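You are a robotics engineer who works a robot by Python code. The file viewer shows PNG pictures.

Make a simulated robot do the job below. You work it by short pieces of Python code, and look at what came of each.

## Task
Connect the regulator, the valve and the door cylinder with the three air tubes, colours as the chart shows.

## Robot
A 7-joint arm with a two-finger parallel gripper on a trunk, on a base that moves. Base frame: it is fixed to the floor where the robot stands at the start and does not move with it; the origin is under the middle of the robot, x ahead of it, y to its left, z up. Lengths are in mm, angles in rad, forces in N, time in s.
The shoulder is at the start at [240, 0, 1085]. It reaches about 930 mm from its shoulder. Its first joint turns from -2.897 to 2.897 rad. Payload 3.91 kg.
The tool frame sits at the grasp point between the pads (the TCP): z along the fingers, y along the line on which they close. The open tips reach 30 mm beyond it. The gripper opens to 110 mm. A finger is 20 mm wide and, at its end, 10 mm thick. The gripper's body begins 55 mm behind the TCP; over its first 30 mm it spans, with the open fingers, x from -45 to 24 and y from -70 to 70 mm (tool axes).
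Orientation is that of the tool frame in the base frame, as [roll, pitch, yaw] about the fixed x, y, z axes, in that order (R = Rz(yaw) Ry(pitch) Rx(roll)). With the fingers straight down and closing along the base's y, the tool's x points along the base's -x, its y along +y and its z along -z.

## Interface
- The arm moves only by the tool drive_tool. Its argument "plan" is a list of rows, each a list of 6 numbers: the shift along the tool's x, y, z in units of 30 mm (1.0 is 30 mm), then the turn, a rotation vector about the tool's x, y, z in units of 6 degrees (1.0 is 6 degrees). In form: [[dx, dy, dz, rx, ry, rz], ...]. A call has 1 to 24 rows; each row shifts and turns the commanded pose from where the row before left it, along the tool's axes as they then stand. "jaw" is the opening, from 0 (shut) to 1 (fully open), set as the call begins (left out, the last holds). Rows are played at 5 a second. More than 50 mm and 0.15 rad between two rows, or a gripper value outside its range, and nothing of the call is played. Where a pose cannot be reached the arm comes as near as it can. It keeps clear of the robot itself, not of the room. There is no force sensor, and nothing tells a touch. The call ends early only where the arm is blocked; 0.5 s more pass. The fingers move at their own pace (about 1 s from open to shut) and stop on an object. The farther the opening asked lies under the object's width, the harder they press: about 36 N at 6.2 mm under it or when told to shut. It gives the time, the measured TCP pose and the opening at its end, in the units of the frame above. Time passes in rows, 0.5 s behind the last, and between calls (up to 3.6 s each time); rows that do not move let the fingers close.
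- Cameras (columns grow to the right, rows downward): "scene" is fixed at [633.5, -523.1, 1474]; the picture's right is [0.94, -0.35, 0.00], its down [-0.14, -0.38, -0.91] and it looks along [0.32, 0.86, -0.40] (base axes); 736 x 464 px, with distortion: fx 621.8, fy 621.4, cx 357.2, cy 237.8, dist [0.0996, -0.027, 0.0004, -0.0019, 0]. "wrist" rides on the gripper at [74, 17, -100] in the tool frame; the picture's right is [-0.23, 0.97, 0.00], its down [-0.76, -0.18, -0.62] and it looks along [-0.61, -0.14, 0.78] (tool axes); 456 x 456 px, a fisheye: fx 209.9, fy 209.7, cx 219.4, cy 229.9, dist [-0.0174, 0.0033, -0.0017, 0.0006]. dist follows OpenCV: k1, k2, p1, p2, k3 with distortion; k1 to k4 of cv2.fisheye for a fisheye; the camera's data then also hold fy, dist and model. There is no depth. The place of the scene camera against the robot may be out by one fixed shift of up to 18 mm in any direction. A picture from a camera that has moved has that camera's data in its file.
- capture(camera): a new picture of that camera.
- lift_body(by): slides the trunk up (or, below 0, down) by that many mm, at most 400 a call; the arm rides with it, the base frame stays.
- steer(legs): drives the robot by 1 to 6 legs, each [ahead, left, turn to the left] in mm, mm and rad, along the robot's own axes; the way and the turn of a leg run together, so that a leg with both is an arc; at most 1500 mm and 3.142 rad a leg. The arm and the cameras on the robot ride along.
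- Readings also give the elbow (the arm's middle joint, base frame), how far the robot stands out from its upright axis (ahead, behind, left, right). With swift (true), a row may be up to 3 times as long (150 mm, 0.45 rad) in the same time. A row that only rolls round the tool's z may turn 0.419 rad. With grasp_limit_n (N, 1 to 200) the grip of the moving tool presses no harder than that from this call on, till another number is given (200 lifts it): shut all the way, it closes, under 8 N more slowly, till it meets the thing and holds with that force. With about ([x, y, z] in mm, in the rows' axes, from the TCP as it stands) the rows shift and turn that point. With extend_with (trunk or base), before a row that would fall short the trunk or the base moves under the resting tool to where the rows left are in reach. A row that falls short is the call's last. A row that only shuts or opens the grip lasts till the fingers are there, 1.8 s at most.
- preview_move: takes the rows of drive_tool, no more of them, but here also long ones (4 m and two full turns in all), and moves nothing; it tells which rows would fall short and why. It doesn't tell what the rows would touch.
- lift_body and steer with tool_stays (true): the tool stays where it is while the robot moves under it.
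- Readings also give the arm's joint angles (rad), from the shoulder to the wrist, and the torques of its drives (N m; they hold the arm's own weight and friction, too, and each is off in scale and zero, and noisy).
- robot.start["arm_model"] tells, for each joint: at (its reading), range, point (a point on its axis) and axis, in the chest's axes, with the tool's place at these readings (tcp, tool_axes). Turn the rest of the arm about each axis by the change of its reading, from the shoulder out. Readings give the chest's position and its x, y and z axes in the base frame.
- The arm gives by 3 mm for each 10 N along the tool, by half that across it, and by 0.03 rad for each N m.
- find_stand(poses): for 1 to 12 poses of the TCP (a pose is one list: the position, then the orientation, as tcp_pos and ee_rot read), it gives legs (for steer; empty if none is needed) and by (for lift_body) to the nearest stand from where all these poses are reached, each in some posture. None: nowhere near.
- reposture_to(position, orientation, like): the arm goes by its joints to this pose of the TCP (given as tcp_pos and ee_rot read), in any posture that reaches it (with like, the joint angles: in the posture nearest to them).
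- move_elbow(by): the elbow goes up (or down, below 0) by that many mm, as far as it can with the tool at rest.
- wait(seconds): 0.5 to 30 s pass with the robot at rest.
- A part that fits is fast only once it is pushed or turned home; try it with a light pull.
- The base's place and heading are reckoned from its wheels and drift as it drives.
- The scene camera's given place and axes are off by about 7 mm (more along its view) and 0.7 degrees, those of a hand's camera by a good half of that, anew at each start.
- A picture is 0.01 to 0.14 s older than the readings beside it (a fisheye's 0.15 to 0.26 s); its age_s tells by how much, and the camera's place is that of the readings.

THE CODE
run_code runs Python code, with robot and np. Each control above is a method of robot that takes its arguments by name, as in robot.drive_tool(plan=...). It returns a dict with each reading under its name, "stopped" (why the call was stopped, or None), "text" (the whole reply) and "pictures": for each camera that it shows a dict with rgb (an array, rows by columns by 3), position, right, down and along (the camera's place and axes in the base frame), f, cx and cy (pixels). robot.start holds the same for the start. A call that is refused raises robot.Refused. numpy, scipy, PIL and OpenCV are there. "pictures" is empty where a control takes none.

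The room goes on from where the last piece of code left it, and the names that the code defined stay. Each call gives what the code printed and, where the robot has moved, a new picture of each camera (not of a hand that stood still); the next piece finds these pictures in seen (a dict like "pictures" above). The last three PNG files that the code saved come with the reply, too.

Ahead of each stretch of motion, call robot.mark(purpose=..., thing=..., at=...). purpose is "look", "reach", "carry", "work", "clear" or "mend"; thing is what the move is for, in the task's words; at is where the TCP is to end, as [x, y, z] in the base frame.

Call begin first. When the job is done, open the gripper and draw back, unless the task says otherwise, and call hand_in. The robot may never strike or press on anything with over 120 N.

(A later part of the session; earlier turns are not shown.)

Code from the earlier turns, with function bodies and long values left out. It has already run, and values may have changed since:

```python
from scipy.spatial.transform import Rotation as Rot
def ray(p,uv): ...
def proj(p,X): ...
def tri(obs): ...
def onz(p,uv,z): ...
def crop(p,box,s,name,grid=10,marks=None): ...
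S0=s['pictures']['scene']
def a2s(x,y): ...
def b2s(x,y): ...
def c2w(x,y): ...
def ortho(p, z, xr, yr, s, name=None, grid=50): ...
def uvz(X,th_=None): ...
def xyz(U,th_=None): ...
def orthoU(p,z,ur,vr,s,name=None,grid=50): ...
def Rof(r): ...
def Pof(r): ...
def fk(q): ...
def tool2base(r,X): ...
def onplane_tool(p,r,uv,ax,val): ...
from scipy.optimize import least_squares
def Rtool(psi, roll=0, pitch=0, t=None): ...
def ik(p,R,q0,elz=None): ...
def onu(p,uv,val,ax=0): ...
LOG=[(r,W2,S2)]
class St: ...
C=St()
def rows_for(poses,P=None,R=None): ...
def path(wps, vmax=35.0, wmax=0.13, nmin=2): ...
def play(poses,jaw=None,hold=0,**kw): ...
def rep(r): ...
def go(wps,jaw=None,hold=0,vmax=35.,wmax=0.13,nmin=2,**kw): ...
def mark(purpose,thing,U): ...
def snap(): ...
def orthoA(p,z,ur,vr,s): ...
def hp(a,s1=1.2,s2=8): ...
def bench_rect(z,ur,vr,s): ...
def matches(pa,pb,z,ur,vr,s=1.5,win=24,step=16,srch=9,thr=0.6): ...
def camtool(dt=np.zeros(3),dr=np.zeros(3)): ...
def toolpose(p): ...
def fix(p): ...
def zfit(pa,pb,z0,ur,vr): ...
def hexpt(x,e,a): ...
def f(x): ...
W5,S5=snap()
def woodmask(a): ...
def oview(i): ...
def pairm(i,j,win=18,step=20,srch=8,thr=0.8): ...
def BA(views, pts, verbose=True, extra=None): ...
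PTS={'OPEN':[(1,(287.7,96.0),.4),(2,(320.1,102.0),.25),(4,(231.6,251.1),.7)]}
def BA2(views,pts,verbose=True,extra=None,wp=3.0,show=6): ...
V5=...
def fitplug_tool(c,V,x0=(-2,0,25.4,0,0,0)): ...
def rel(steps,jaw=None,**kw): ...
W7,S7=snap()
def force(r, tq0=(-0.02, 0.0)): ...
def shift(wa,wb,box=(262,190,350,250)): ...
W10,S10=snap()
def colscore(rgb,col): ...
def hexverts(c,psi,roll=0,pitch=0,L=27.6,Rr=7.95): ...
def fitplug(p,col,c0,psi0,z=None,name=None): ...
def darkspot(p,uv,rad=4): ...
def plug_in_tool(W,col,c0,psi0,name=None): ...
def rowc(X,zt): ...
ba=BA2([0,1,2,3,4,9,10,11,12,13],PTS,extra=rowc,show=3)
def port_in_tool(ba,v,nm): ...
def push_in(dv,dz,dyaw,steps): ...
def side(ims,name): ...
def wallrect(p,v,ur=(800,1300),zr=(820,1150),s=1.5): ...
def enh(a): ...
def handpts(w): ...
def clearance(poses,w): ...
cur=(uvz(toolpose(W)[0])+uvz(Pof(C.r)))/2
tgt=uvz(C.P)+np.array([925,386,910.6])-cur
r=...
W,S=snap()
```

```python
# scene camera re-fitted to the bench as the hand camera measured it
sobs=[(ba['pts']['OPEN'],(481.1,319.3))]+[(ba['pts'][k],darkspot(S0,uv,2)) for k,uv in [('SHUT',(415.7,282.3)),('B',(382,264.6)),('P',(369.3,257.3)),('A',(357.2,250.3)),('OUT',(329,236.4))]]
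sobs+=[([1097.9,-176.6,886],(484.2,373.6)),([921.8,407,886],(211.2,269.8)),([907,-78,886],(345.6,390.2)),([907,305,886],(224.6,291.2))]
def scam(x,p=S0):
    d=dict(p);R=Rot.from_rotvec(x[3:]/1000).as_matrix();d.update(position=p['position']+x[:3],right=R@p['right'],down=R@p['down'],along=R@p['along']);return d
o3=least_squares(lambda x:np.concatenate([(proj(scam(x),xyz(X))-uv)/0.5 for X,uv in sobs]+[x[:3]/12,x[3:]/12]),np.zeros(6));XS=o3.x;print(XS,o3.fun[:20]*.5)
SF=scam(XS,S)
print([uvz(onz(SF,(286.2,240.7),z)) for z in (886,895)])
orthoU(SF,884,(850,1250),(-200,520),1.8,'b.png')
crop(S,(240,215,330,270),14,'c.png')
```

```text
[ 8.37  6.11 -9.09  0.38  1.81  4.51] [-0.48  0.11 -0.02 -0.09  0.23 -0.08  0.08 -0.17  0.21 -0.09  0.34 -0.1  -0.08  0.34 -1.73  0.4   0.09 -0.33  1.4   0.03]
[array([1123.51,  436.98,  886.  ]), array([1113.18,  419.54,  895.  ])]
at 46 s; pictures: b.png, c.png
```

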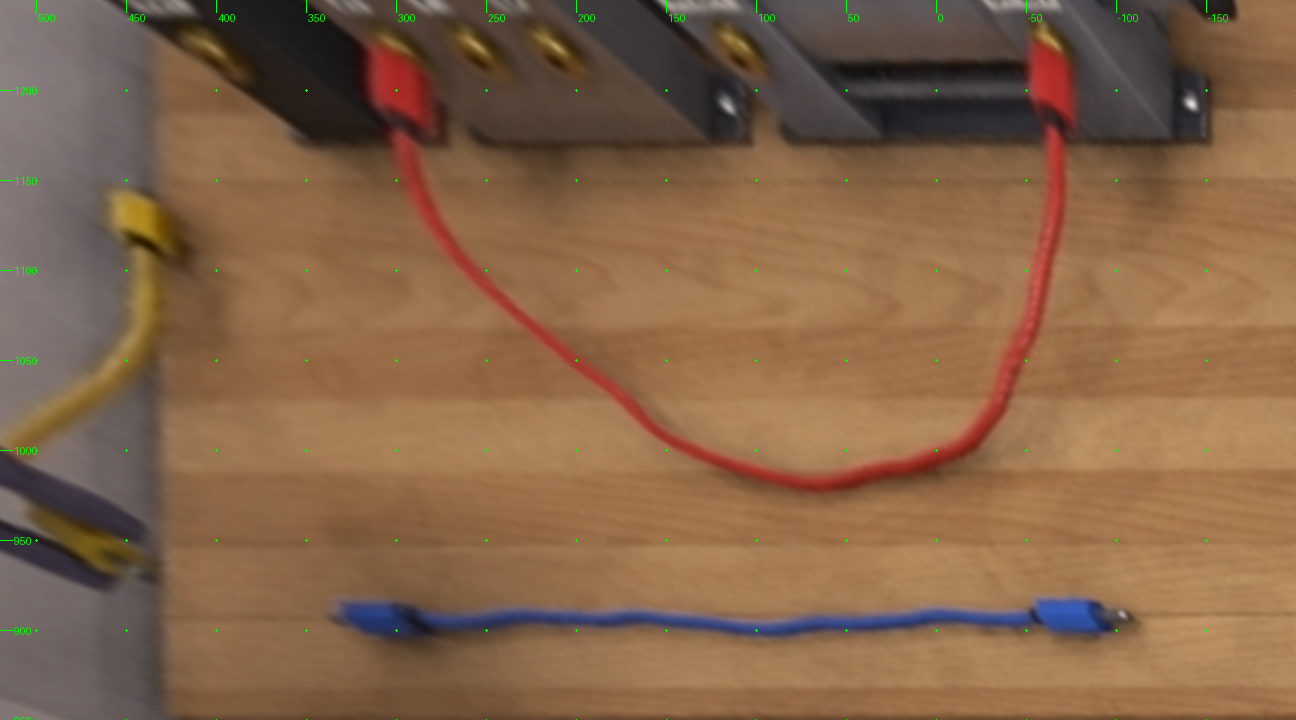

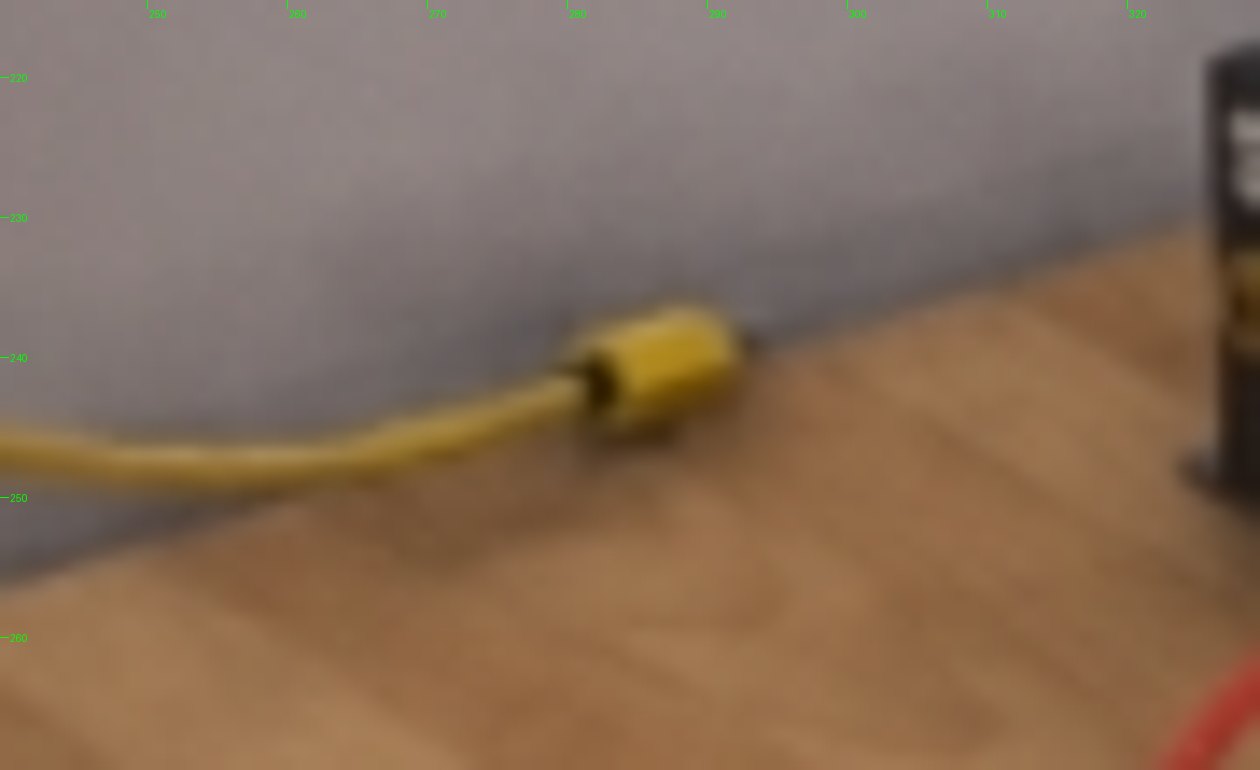

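```python
pC=path([(np.array([874,125,1018.]),Rtool(-124)),(np.array([915,32,1003.]),Rtool(-108)),(np.array([1020,34,985.]),Rtool(-50)),(np.array([1114,49.6,951.8])-[1.0,0.8,-1.0],Rtool(0))],vmax=32,wmax=0.135)
print(len(pC),robot.preview_move(plan=rows_for(pC)[:24])['text'])
r=play(pC)
W,S=snap();F=fix(W);print(force(r))
side([crop(W,(190,165,250,275),10,'t.png',marks=[uv for _,uv in V5]),crop(LOG[19][1],(190,165,250,275),10,'t.png')],'t.png')
orthoU(scam(XS,S),884,(850,1250),(-200,520),1.8,'b.png')
```

```text
22 every row is in reach
t 51.0 tcp [1114.84   48.78  951.7 ] meas-cmd [ 1.84 -0.02 -1.1 ] rot [ 0.21 -0.11 -0.13] w 14.5 q [-0.99  1.91  1.66  1.82 -1.87 -1.41 -0.79] elbow [ 837.  280. 1198.] tq [-1.24 14.53 -8.65 -0.96 -0.03  0.05 -0.03]
log 21
[ 0.12 -0.19]
at 51 s; pictures: scene, wrist, t.png, b.png
```

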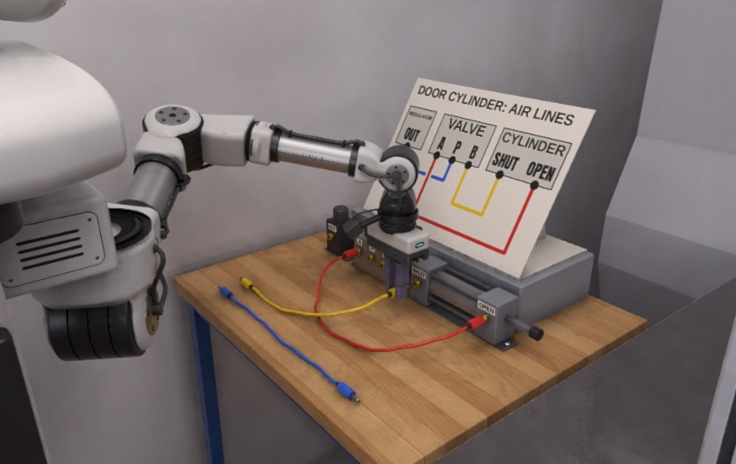

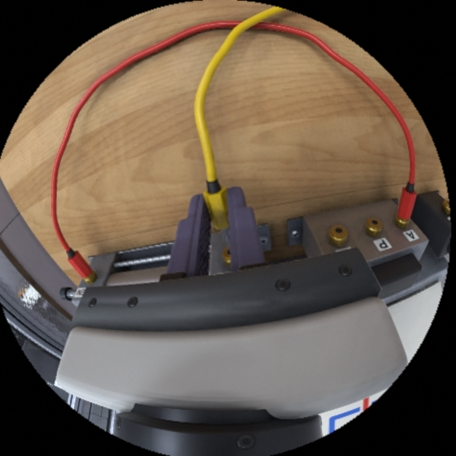

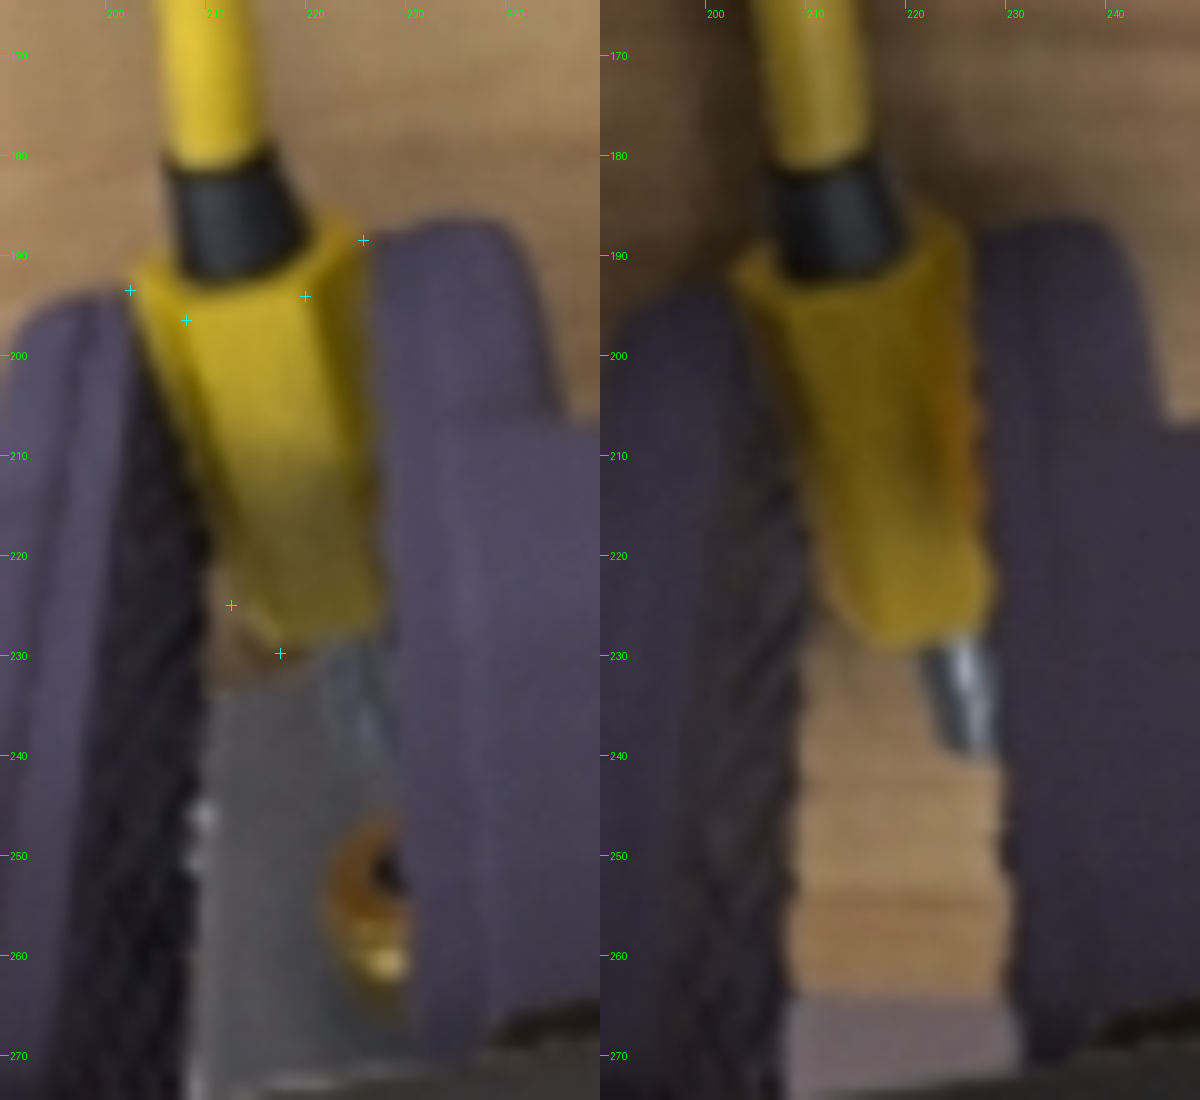

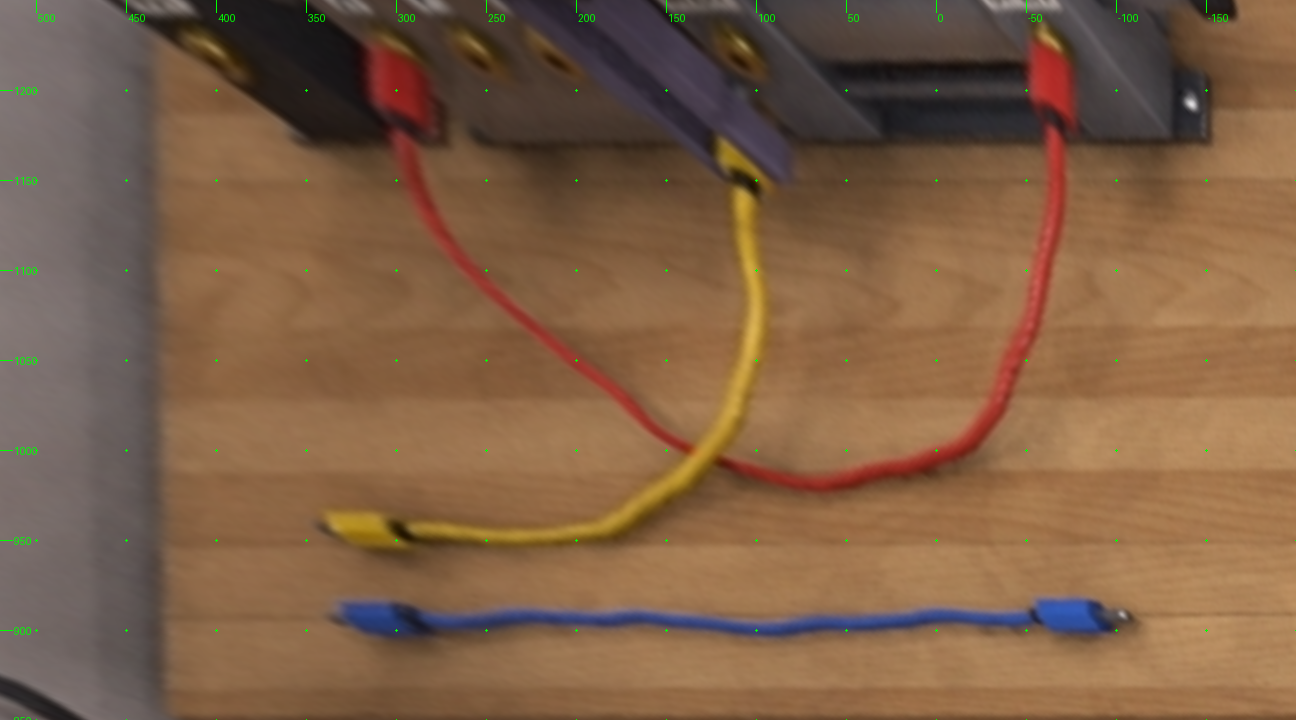

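```python
PTS['SHUT'].append((21,(230.4,251.0),.5))
PTS['B'].append((21,darkspot(W,proj(F,xyz(ba['pts']['B']))),.3));PTS['P'].append((21,darkspot(W,proj(F,xyz(ba['pts']['P']))),.3))
for k in (14,16):
    Fk=fix(LOG[k][1]);PTS['OUT'].append((k,darkspot(LOG[k][1],proj(Fk,xyz(ba['pts']['OUT'])),5),.3));PTS['B'].append((k,darkspot(LOG[k][1],proj(Fk,xyz(ba['pts']['B'])),5),.3))
print(PTS['B'],PTS['P'],PTS['OUT'])
ba=BA2([0,2,3,4,9,10,12,13,16,17,19,21],PTS,extra=rowc,show=12)
print('OPEN seated',port_in_tool(ba,9,'OPEN'),'grasp z',ba['tool'][3][0][2],'A seated',port_in_tool(ba,16,'A'),ba['tool'][12][0][2])
print('SHUT now',port_in_tool(ba,21,'SHUT'),ba['tool'][19][0][2],np.degrees(Rot.from_matrix(ba['tool'][21][1]@Rtool(0,t=0).T).as_rotvec()))
```

```text
[(10, (np.float64(46.95), np.float64(106.87)), 0.3), (4, (np.float64(443.75), np.float64(206.16)), 0.4), (13, (np.float64(141.27), np.float64(263.96)), 0.3), (21, (np.float64(338.34), np.float64(230.02)), 0.3), (14, (np.float64(136.35), np.float64(250.59)), 0.3), (16, (np.float64(128.81), np.float64(239.64)), 0.3)] [(10, (np.float64(70.24), np.float64(126.78)), 0.3), (21, (np.float64(374.32), np.float64(221.82)), 0.3)] [(13, (np.float64(335.31), np.float64(231.89)), 0.3), (14, (np.float64(341.73), np.float64(212.45)), 0.3), (16, (np.float64(343.24), np.float64(198.45)), 0.3)]
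zt 880.04 +- 0.49 mount [ 0.88  1.07 -1.22 -0.41  4.52 -1.67  9.59  1.06] rms 0.63
0 [-1.25  0.09 -0.12 -0.07 -3.87 -1.45] tcp [1097.49 -154.04 1090.59] n 370
2 [-0.24  0.13  0.51 -0.03 -0.31 -1.37] tcp [1100.11 -174.8   910.21] n 198
3 [ 0.41 -0.45 -0.08 -0.94 -0.52 -0.9 ] tcp [1097.94 -174.5   909.58] n 239
4 [ 0.34  0.8   0.07 -1.45 -2.88 -0.72] tcp [1114.73 -111.55  950.59] n 385
9 [ 0.21  0.02 -0.08  0.55  0.03 -3.75] tcp [1144.98 -110.53  950.71] n 337
10 [-0.51  0.11 -0.19 -1.31  0.99 -2.25] tcp [1101.44  328.02  999.18] n 341
12 [-0.27 -0.59 -0.53  0.81 -0.29 -2.11] tcp [1103.79  323.59  910.28] n 284
13 [-0.    0.85 -0.38 -1.19  1.45  8.44] tcp [1114.64  226.59  951.27] n 435
16 [ 0.64  0.07  0.29 -0.71  6.64 -1.73] tcp [1145.96  223.5   951.18] n 391
17 [ 0.84 -1.16  0.88  0.08  0.67 10.71] tcp [927.05 372.17 966.84] n 231
19 [ 0.07  0.18  0.02  1.99  2.4  -3.81] tcp [927.17 386.51 911.03] n 199
21 [-0.23 -0.05 -0.37  0.51 -2.29 -0.22] tcp [1115.26   49.28  950.38] n 404
OPEN [1159.17 -110.45  928.12] [[0.1, 0.1], [-0.1, 0.0], [0.7, 0.1]]
A [1158.35  223.79  928.01] [[-0.0, -0.1], [-0.0, -0.1], [0.2, 0.1]]
P [1158.49  183.92  928.11] [[-0.1, 0.0], [0.0, -0.1]]
B [1158.53  143.65  928.19] [[-0.2, -0.2], [-0.1, 0.1], [0.1, -0.0], [0.0, -0.0], [0.2, -0.0]]
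SHUT [1158.63   49.5   928.16] [[-0.0, 0.0], [-0.1, 0.0], [-0.1, 0.1], [0.3, 0.1]]
OUT [1158.15  318.9   928.16] [[0.1, 0.0], [-0.1, -0.0]]
OPEN seated [-14.13   0.25  22.63] grasp z 909.5845383983788 A seated [-12.46   0.26  23.13] 910.2772266177939
SHUT now [-43.3    0.33  22.34] 911.0315608458465 [ 0.19 -0.16 -0.25]
at 51 s; pictures: none, as the robot has not moved
```

```python
mark("work","push yellow air tube into cylinder port SHUT",[1145,50,952])
r=push_in(-0.1,1.5,0.2,[4,4,3.5,3,3])
print('F',force(r));W,S=snap()
side([crop(W,(195,210,245,270),12,'t.png',5),crop(W7,(195,210,245,270),12,'t.png',5)],'t.png')
```

```text
t 52.6 tcp [1130.43   50.42  952.  ] meas-cmd [-0.07  1.72 -2.3 ] rot [-0.21  0.17 -0.05] w 14.5 q [-0.96  1.89  1.66  1.76 -1.88 -1.43 -0.76] elbow [ 848.  270. 1195.] tq [-0.29 15.32 -8.28 -1.4   0.04  0.07 -0.14]
F [ 0.4  -0.02]
log 22
at 53 s; pictures: scene, wrist, t.png
```

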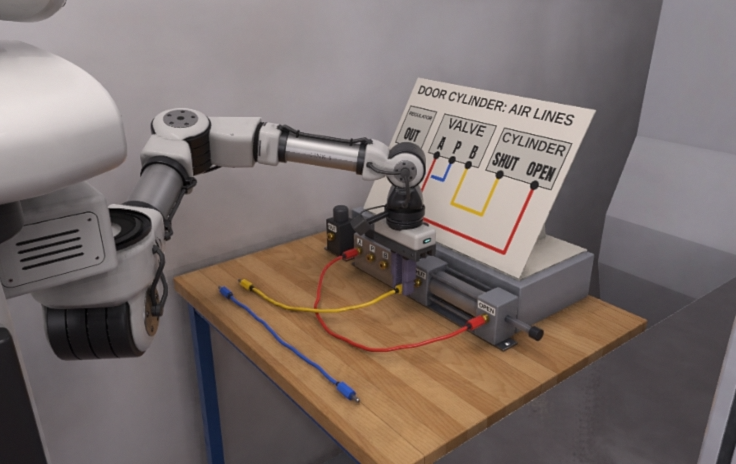

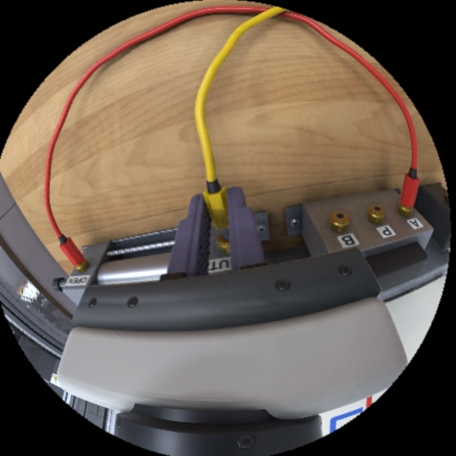

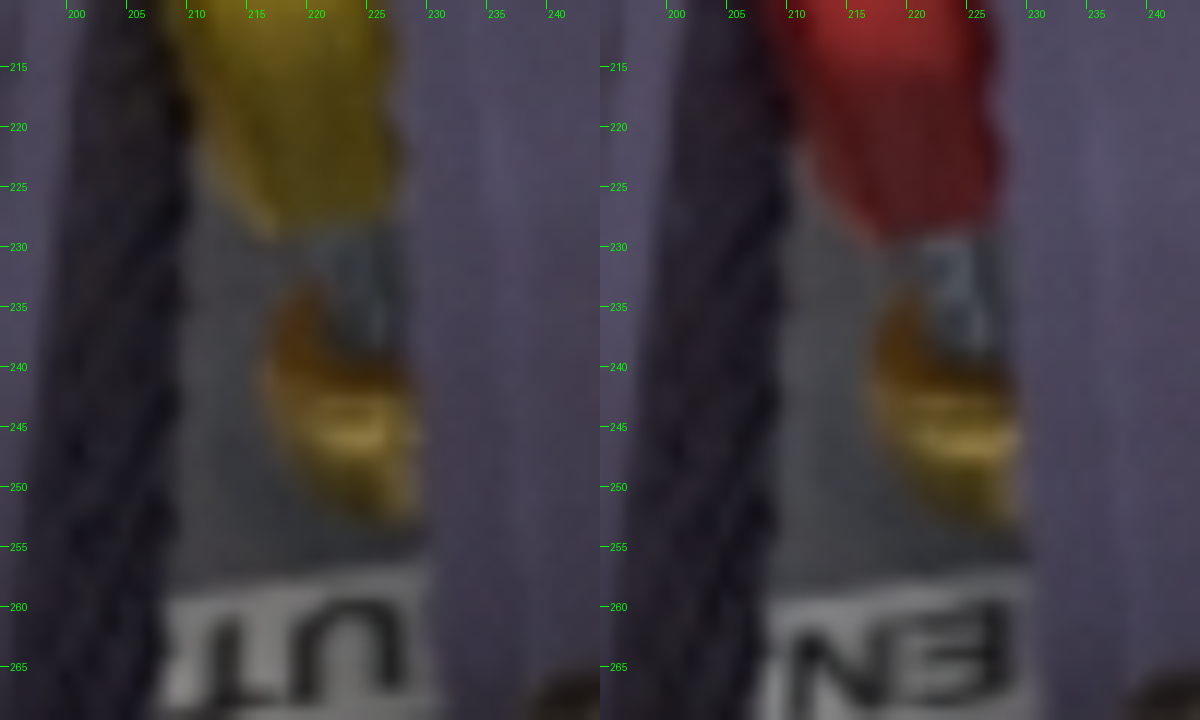

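```python
r=push_in(0.2,0,0,[4,4,3.5,3.5,3,2,2])
print('F',force(r));Wa,S=snap()
side([crop(Wa,(195,210,245,270),12,'t.png',5),crop(W10,(195,210,245,270),12,'t.png',5)],'t.png')
```

```text
t 54.2 tcp [1144.22   50.63  952.7 ] meas-cmd [-8.28  1.73 -1.6 ] rot [0.03 1.55 0.01] w 14.5 q [-0.91  1.87  1.67  1.68 -1.89 -1.47 -0.73] elbow [ 861.  260. 1192.] tq [  2.61  18.97 -14.35  -8.34   3.16   4.65  -0.06]
F [24.23 -3.07]
log 23
at 54 s; pictures: scene, wrist, t.png
```

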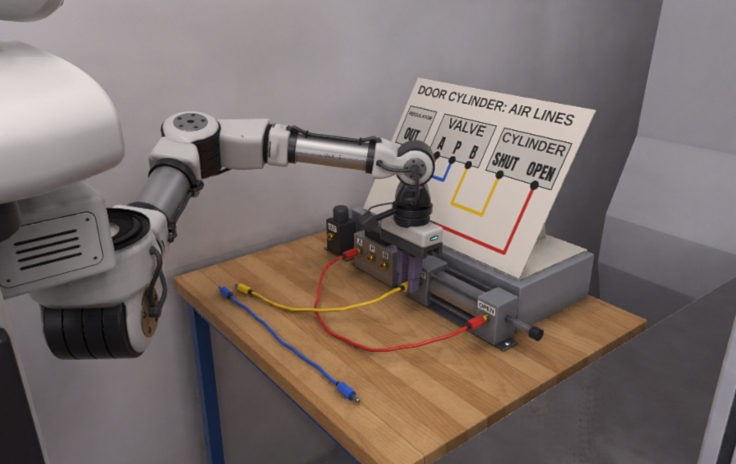

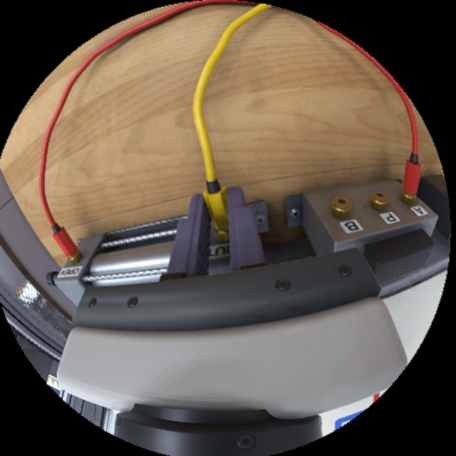

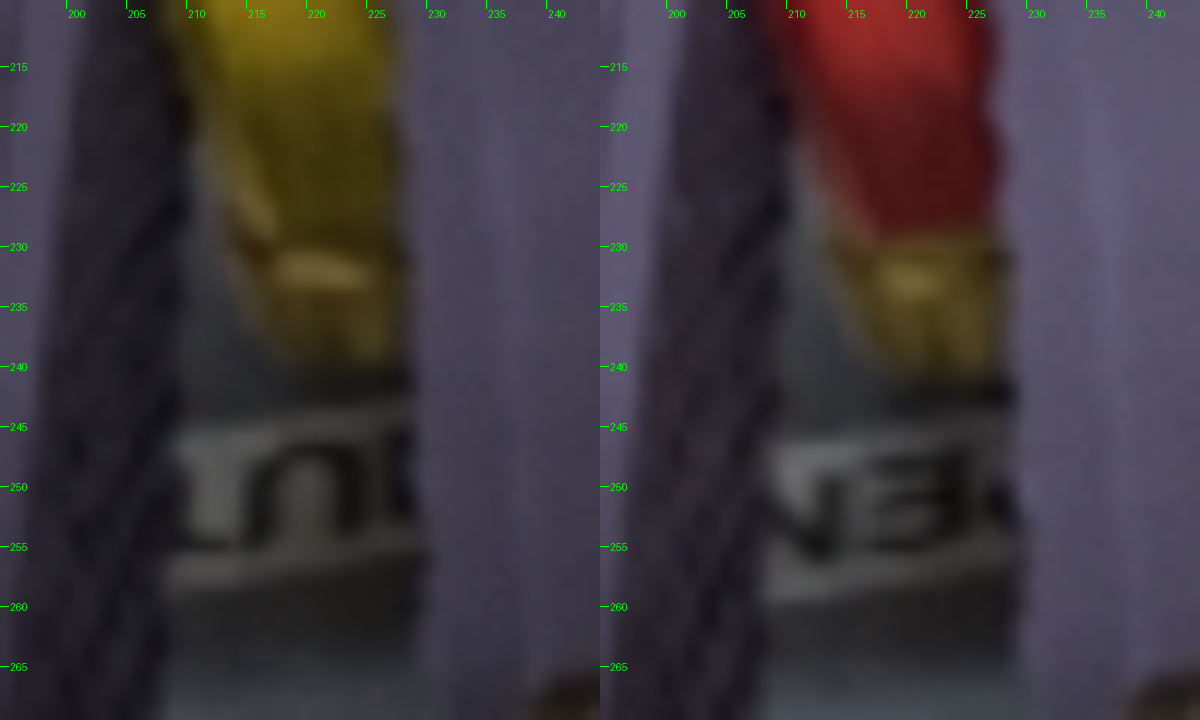

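```python
r=push_in(0,0,0,[-5,-4.5,-3])
print('F',force(r));Wb,S=snap()
print(shift(Wa,Wb,(211,243,228,258)),shift(Wa,Wb,(204,176,226,198)))
SF=scam(XS,S);orthoU(SF,885,(850,1150),(0,450),3,'b.png',25)
print(fitplug(SF,'yellow',(945,290),95,z=886))
```

```text
t 55.1 tcp [1143.92   48.31  950.7 ] meas-cmd [ 3.92 -0.59 -3.6 ] rot [-0.21 -0.12 -0.05] w 14.5 q [-0.94  1.89  1.67  1.71 -1.87 -1.43 -0.74] elbow [ 857.  266. 1198.] tq [-0.48 16.67 -9.29  1.01 -1.28 -1.21 -0.16]
F [-7.62 -0.55]
log 24
(np.float64(0.25), np.float64(0.25), 0.98) (np.float64(0.0), np.float64(-0.25), 0.99)
(array([938.47, 291.61, 886.  ]), np.float64(82.19194944626237), np.float64(-0.23442735209425783))
at 55 s; pictures: scene, wrist, b.png
```

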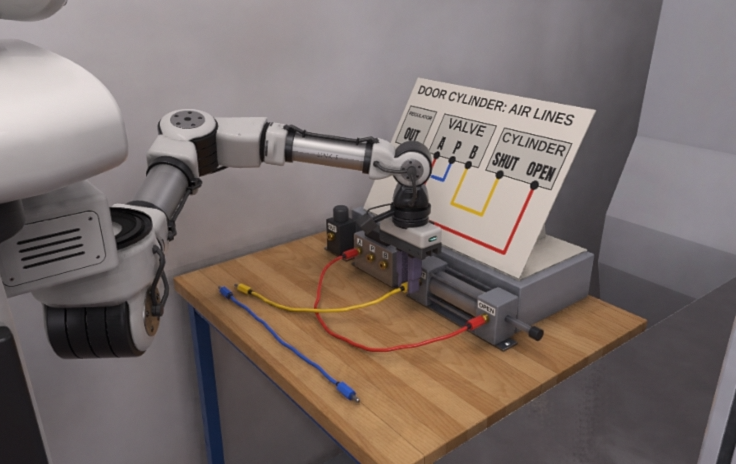

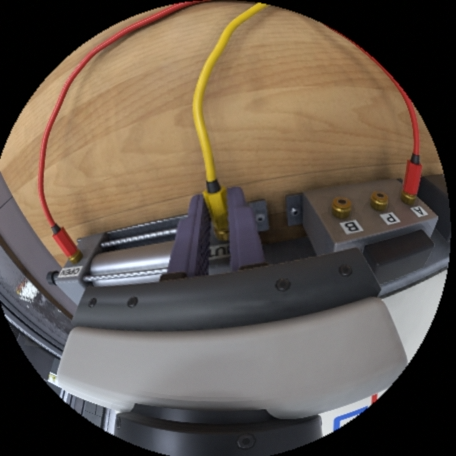

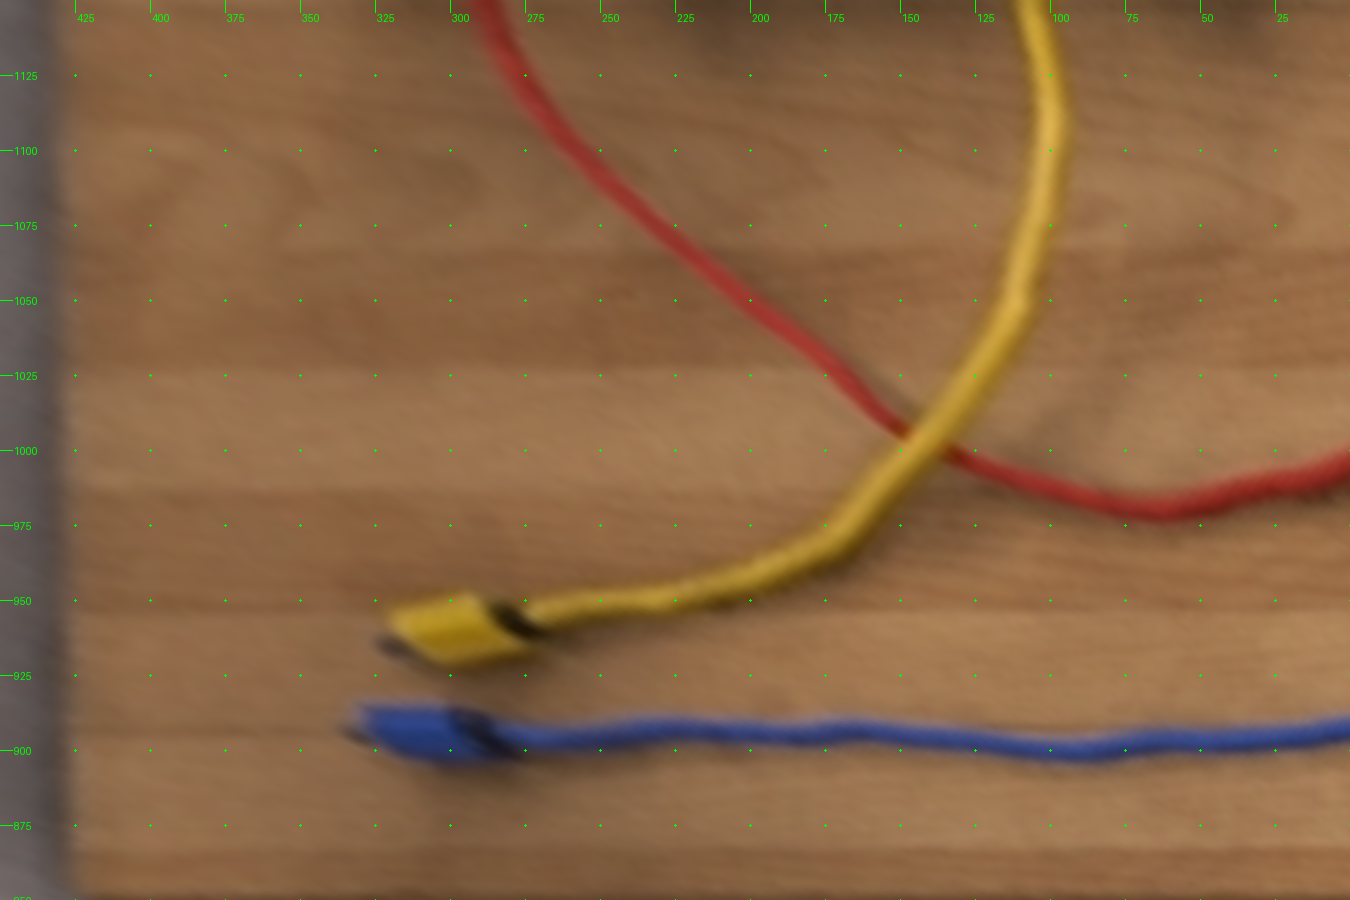

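```python
def release(thing,jaw=0.3):
    P1=C.P+xyz([3,0,0]);mark("clear",thing,uvz(P1)+[-4,0,33])
    return play([(P1,C.R),(P1,C.R),(P1,C.R),(P1+xyz([0,0,10]),C.R),(P1+xyz([-4,0,33]),C.R)],jaw=jaw)
release("yellow air tube at cylinder port SHUT",0.27)
mark("reach","yellow air tube, free plug",[941,295,910])
r=go([(np.array([1110,85,1003.]),Rtool(14)),(np.array([1010,215,995.]),Rtool(62)),(np.array([941,293,958.]),Rtool(100))],vmax=42,wmax=0.14)
W,S=snap();F=fix(W);print(uvz(toolpose(W)[0]-C.P))
c,ps=plug_in_tool(W,'yellow',(940,297),100,'a.png');print(fitplug(F,'blue',(907,305),90))
orthoU(F,885,(860,1030),(180,380),6,'b.png',10)
```

```text
t 56.5 tcp [1140.76   49.61  986.  ] meas-cmd [ 1.76  0.71 -1.3 ] rot [-0.2  -0.4  -0.05] w 29.7 q [-0.95  1.88  1.58  1.7  -1.88 -1.52 -0.75] elbow [ 849.  270. 1197.] tq [ 0.13 16.37 -8.91 -1.12 -0.16 -0.03 -0.1 ]
t 59.8 tcp [943.89 294.22 957.1 ] meas-cmd [ 2.89  1.22 -0.9 ] rot [-0.04  0.2  -0.27] w 29.7 q [-1.77  1.85  1.53  2.05 -1.84 -1.48 -2.01] elbow [ 586.  358. 1186.] tq [-0.1  12.9  -8.77 -1.1  -0.14  0.07 -0.14]
log 25
[ 3.19  2.08 -0.71]
plug [940.33 294.92 884.9 ] 100.6 -0.36 tcp [944.19 295.08 957.29] in tool [-0.55  3.58 72.4 ] tool psi 99.9
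(array([906.45, 306.56, 884.9 ]), np.float64(90.4076405870874), np.float64(-0.3615498985918152))
at 60 s; pictures: scene, wrist, a.png, b.png
```

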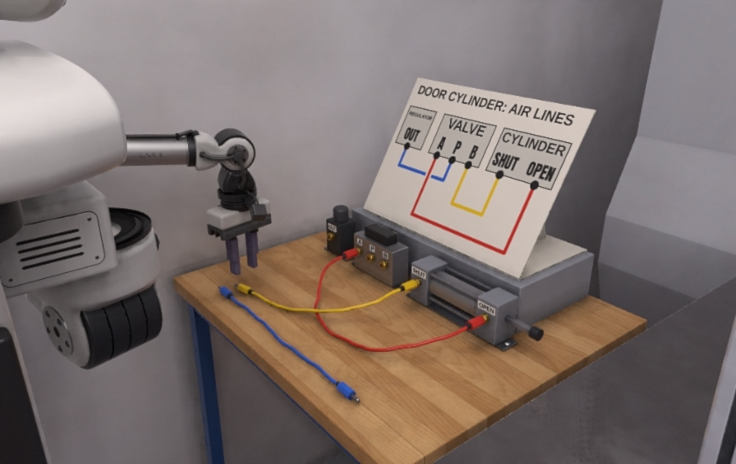

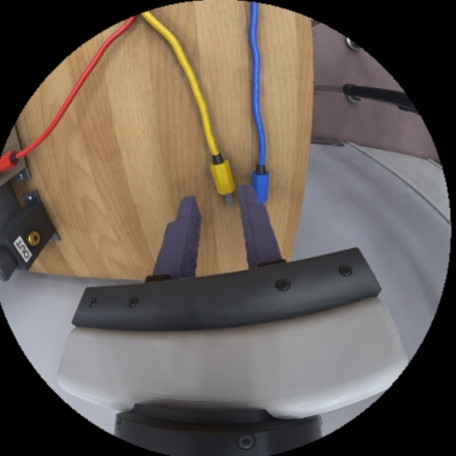

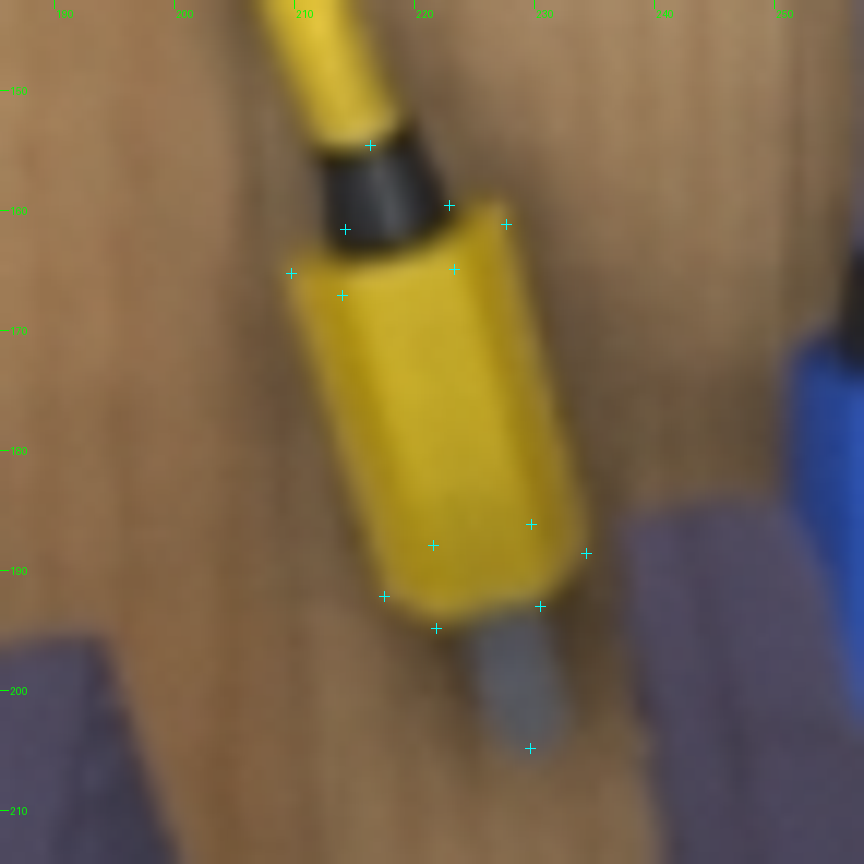

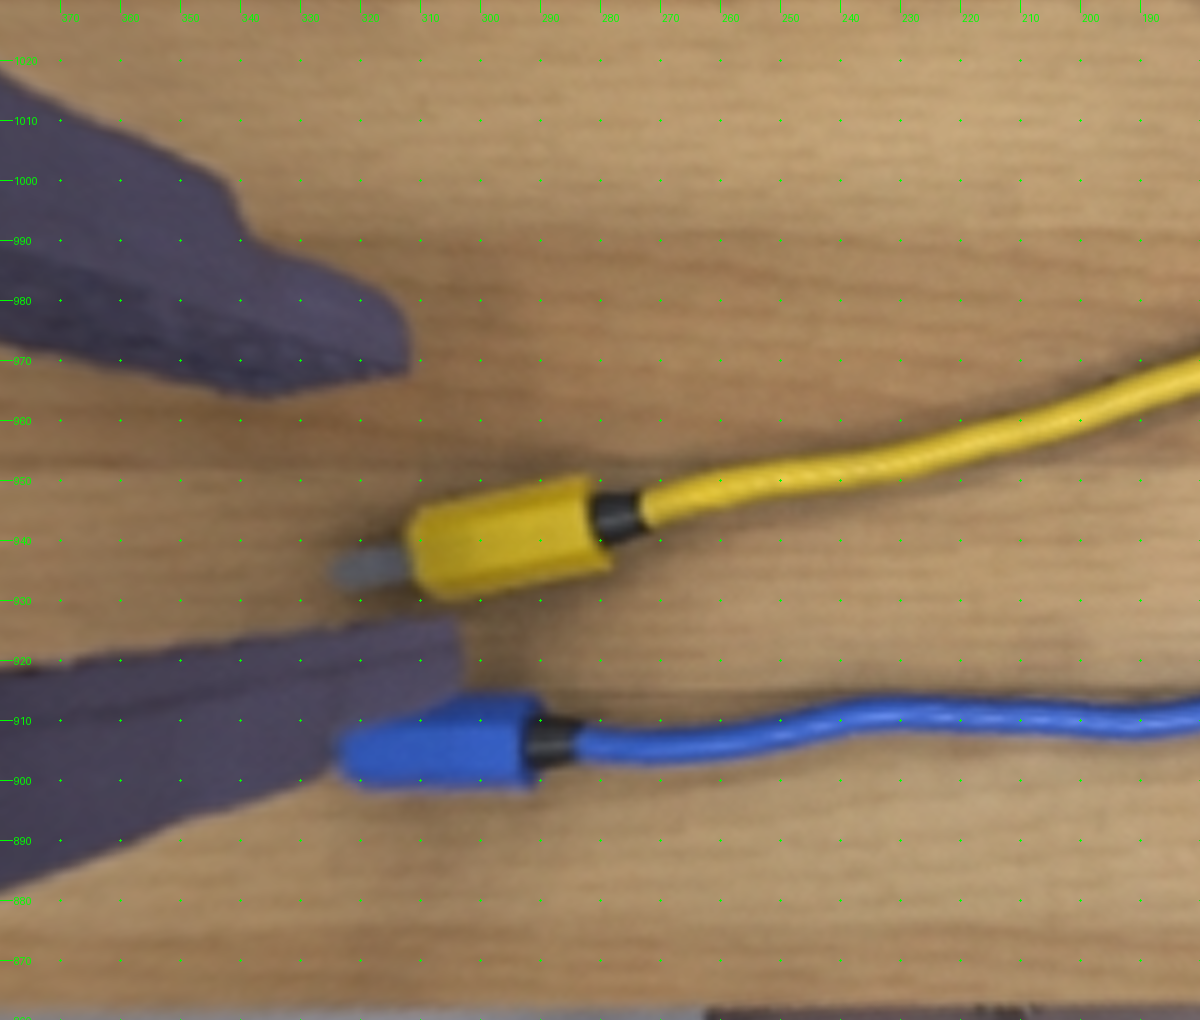

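```python
tg=C.P+C.R@np.array([2.0,0.2,0])+np.array([0,0,910.6-957.2])
r=go([(uvz(tg),Rtool(100.5))],vmax=16)
W,S=snap();F=fix(W);print(force(r))
c,ps=plug_in_tool(W,'yellow',(940,295),100)
crop(W,(170,150,290,260),10,'a.png',marks=proj(F,xyz(hexverts(c,ps))));crop(S,(215,265,275,310),18,'b.png')
```

```text
t 60.9 tcp [942.37 289.98 909.6 ] meas-cmd [ 1.22 -1.01 -1.8 ] rot [-0.12  0.01 -0.2 ] w 29.3 q [-1.76  1.79  1.63  2.08 -1.74 -1.41 -2.05] elbow [ 591.  362. 1167.] tq [ 0.53 12.91 -7.3  -0.03 -0.03  0.13 -0.09]
log 26
[ 0.52 -0.22]
plug [941.27 294.07 884.9 ] 100.8 -0.3 tcp [943.45 291.86 909.46] in tool [-2.61  1.73 24.56] tool psi 100.3
at 61 s; pictures: scene, wrist, a.png, b.png
```

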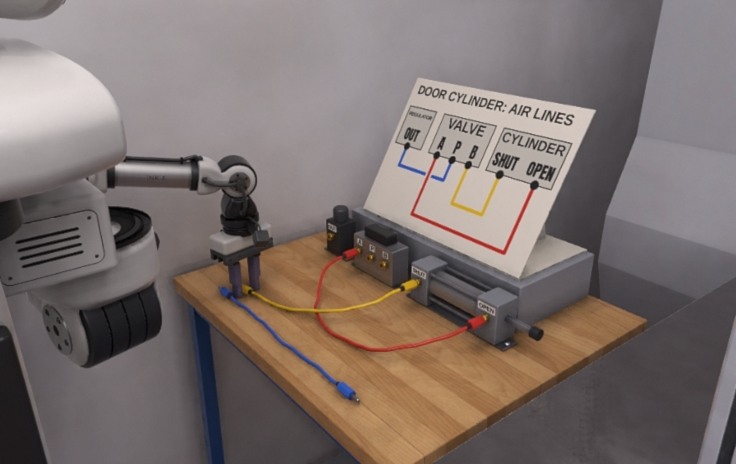

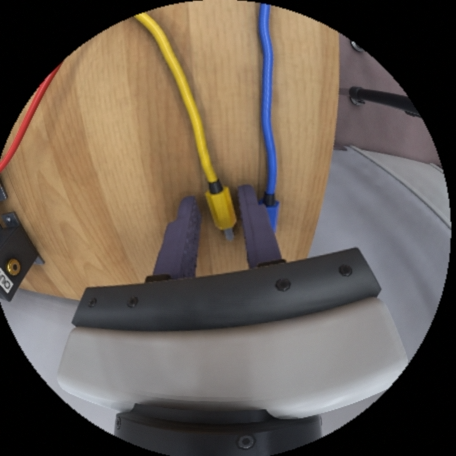

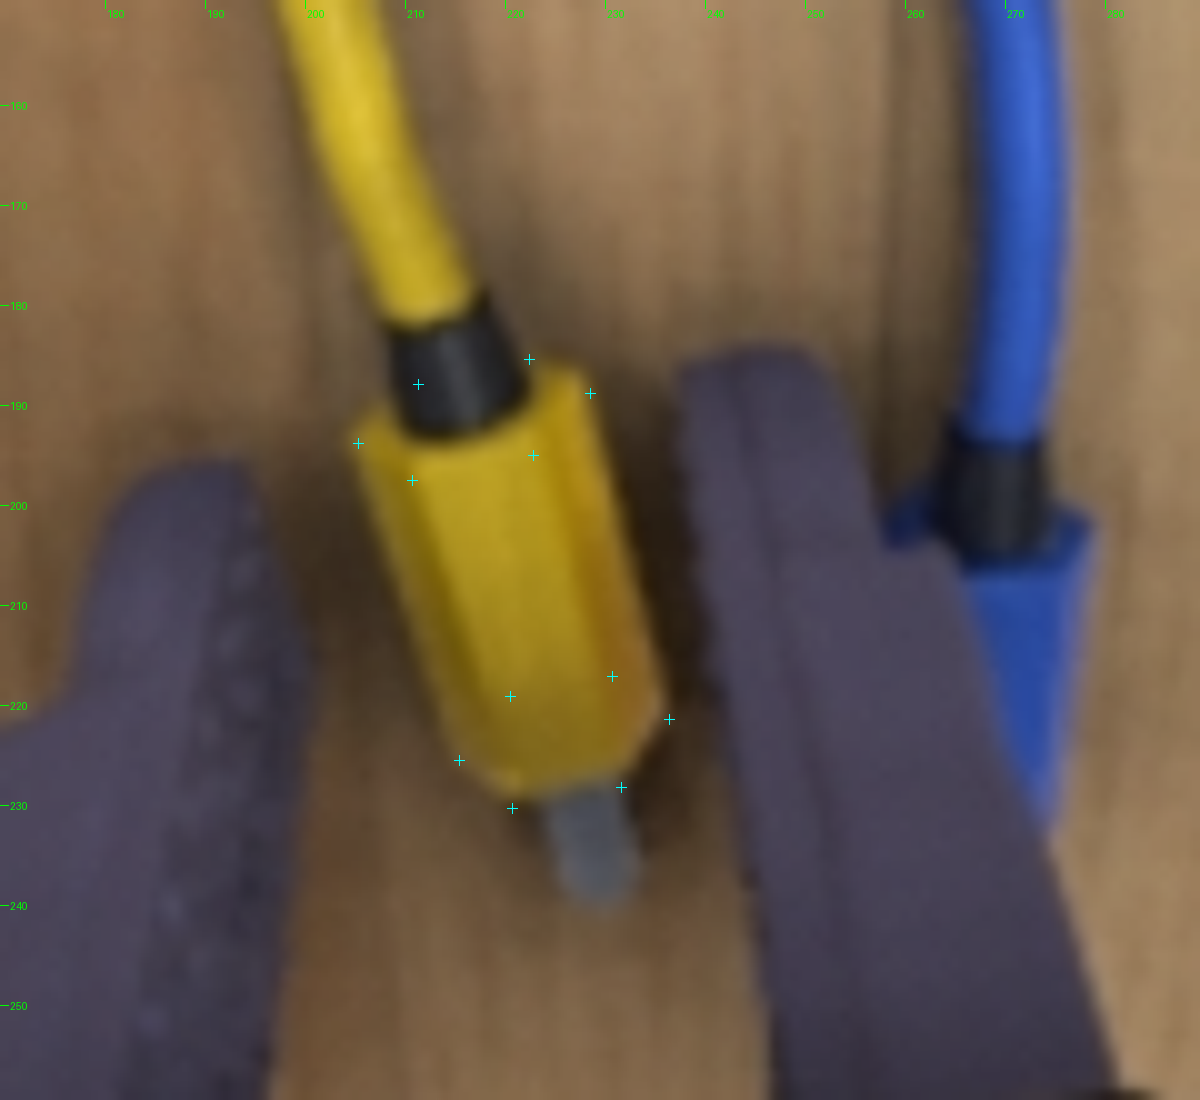

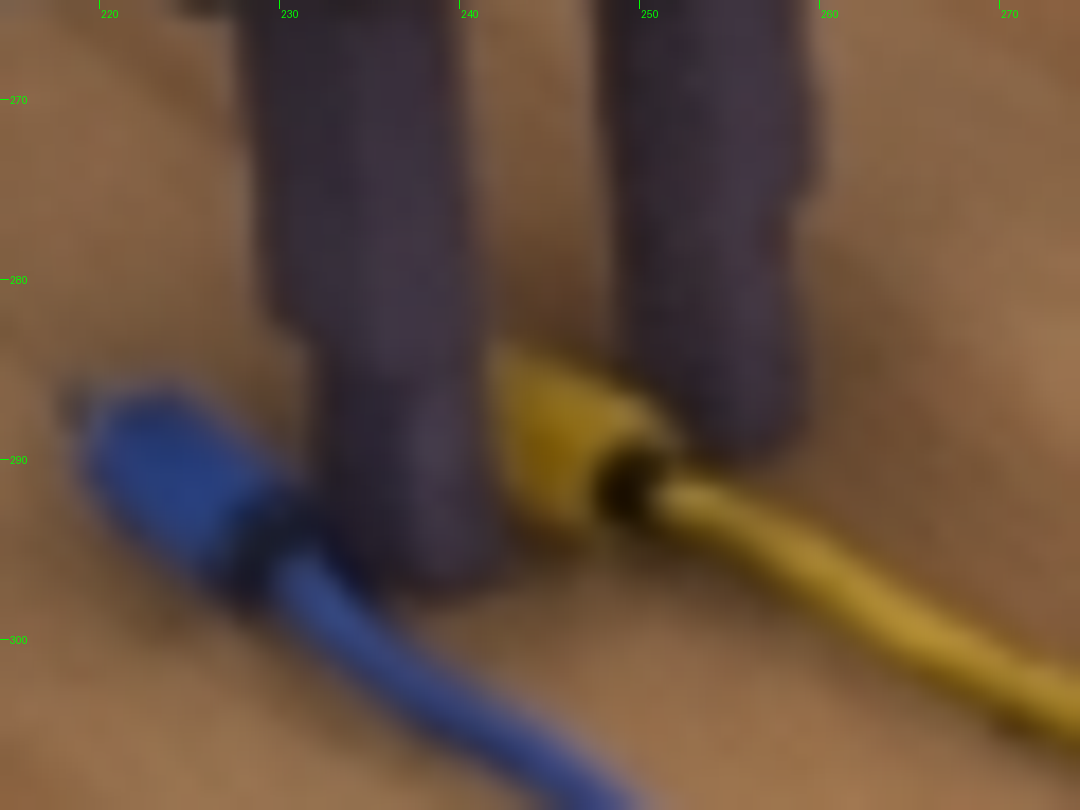

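```python
r=play([(C.P+C.R@np.array([0,1.3,0]),C.R)],jaw=0.0,hold=3)
W,S=snap();F=fix(W)
side([crop(W,(195,170,240,250),14,'t.png',5,marks=[uv for _,uv in V5]),crop(LOG[19][1],(195,170,240,250),14,'t.png',5,marks=[uv for _,uv in V5])],'t.png')
```

```text
t 61.8 tcp [939.73 288.92 909.5 ] meas-cmd [-0.14 -1.84 -1.9 ] rot [-0.11 -0.05 -0.2 ] w 14.5 q [-1.77  1.79  1.63  2.09 -1.74 -1.41 -2.05] elbow [ 589.  363. 1164.] tq [-1.13 13.2  -7.64 -0.64  0.34 -0.05  0.02]
log 27
at 62 s; pictures: scene, wrist, t.png
```

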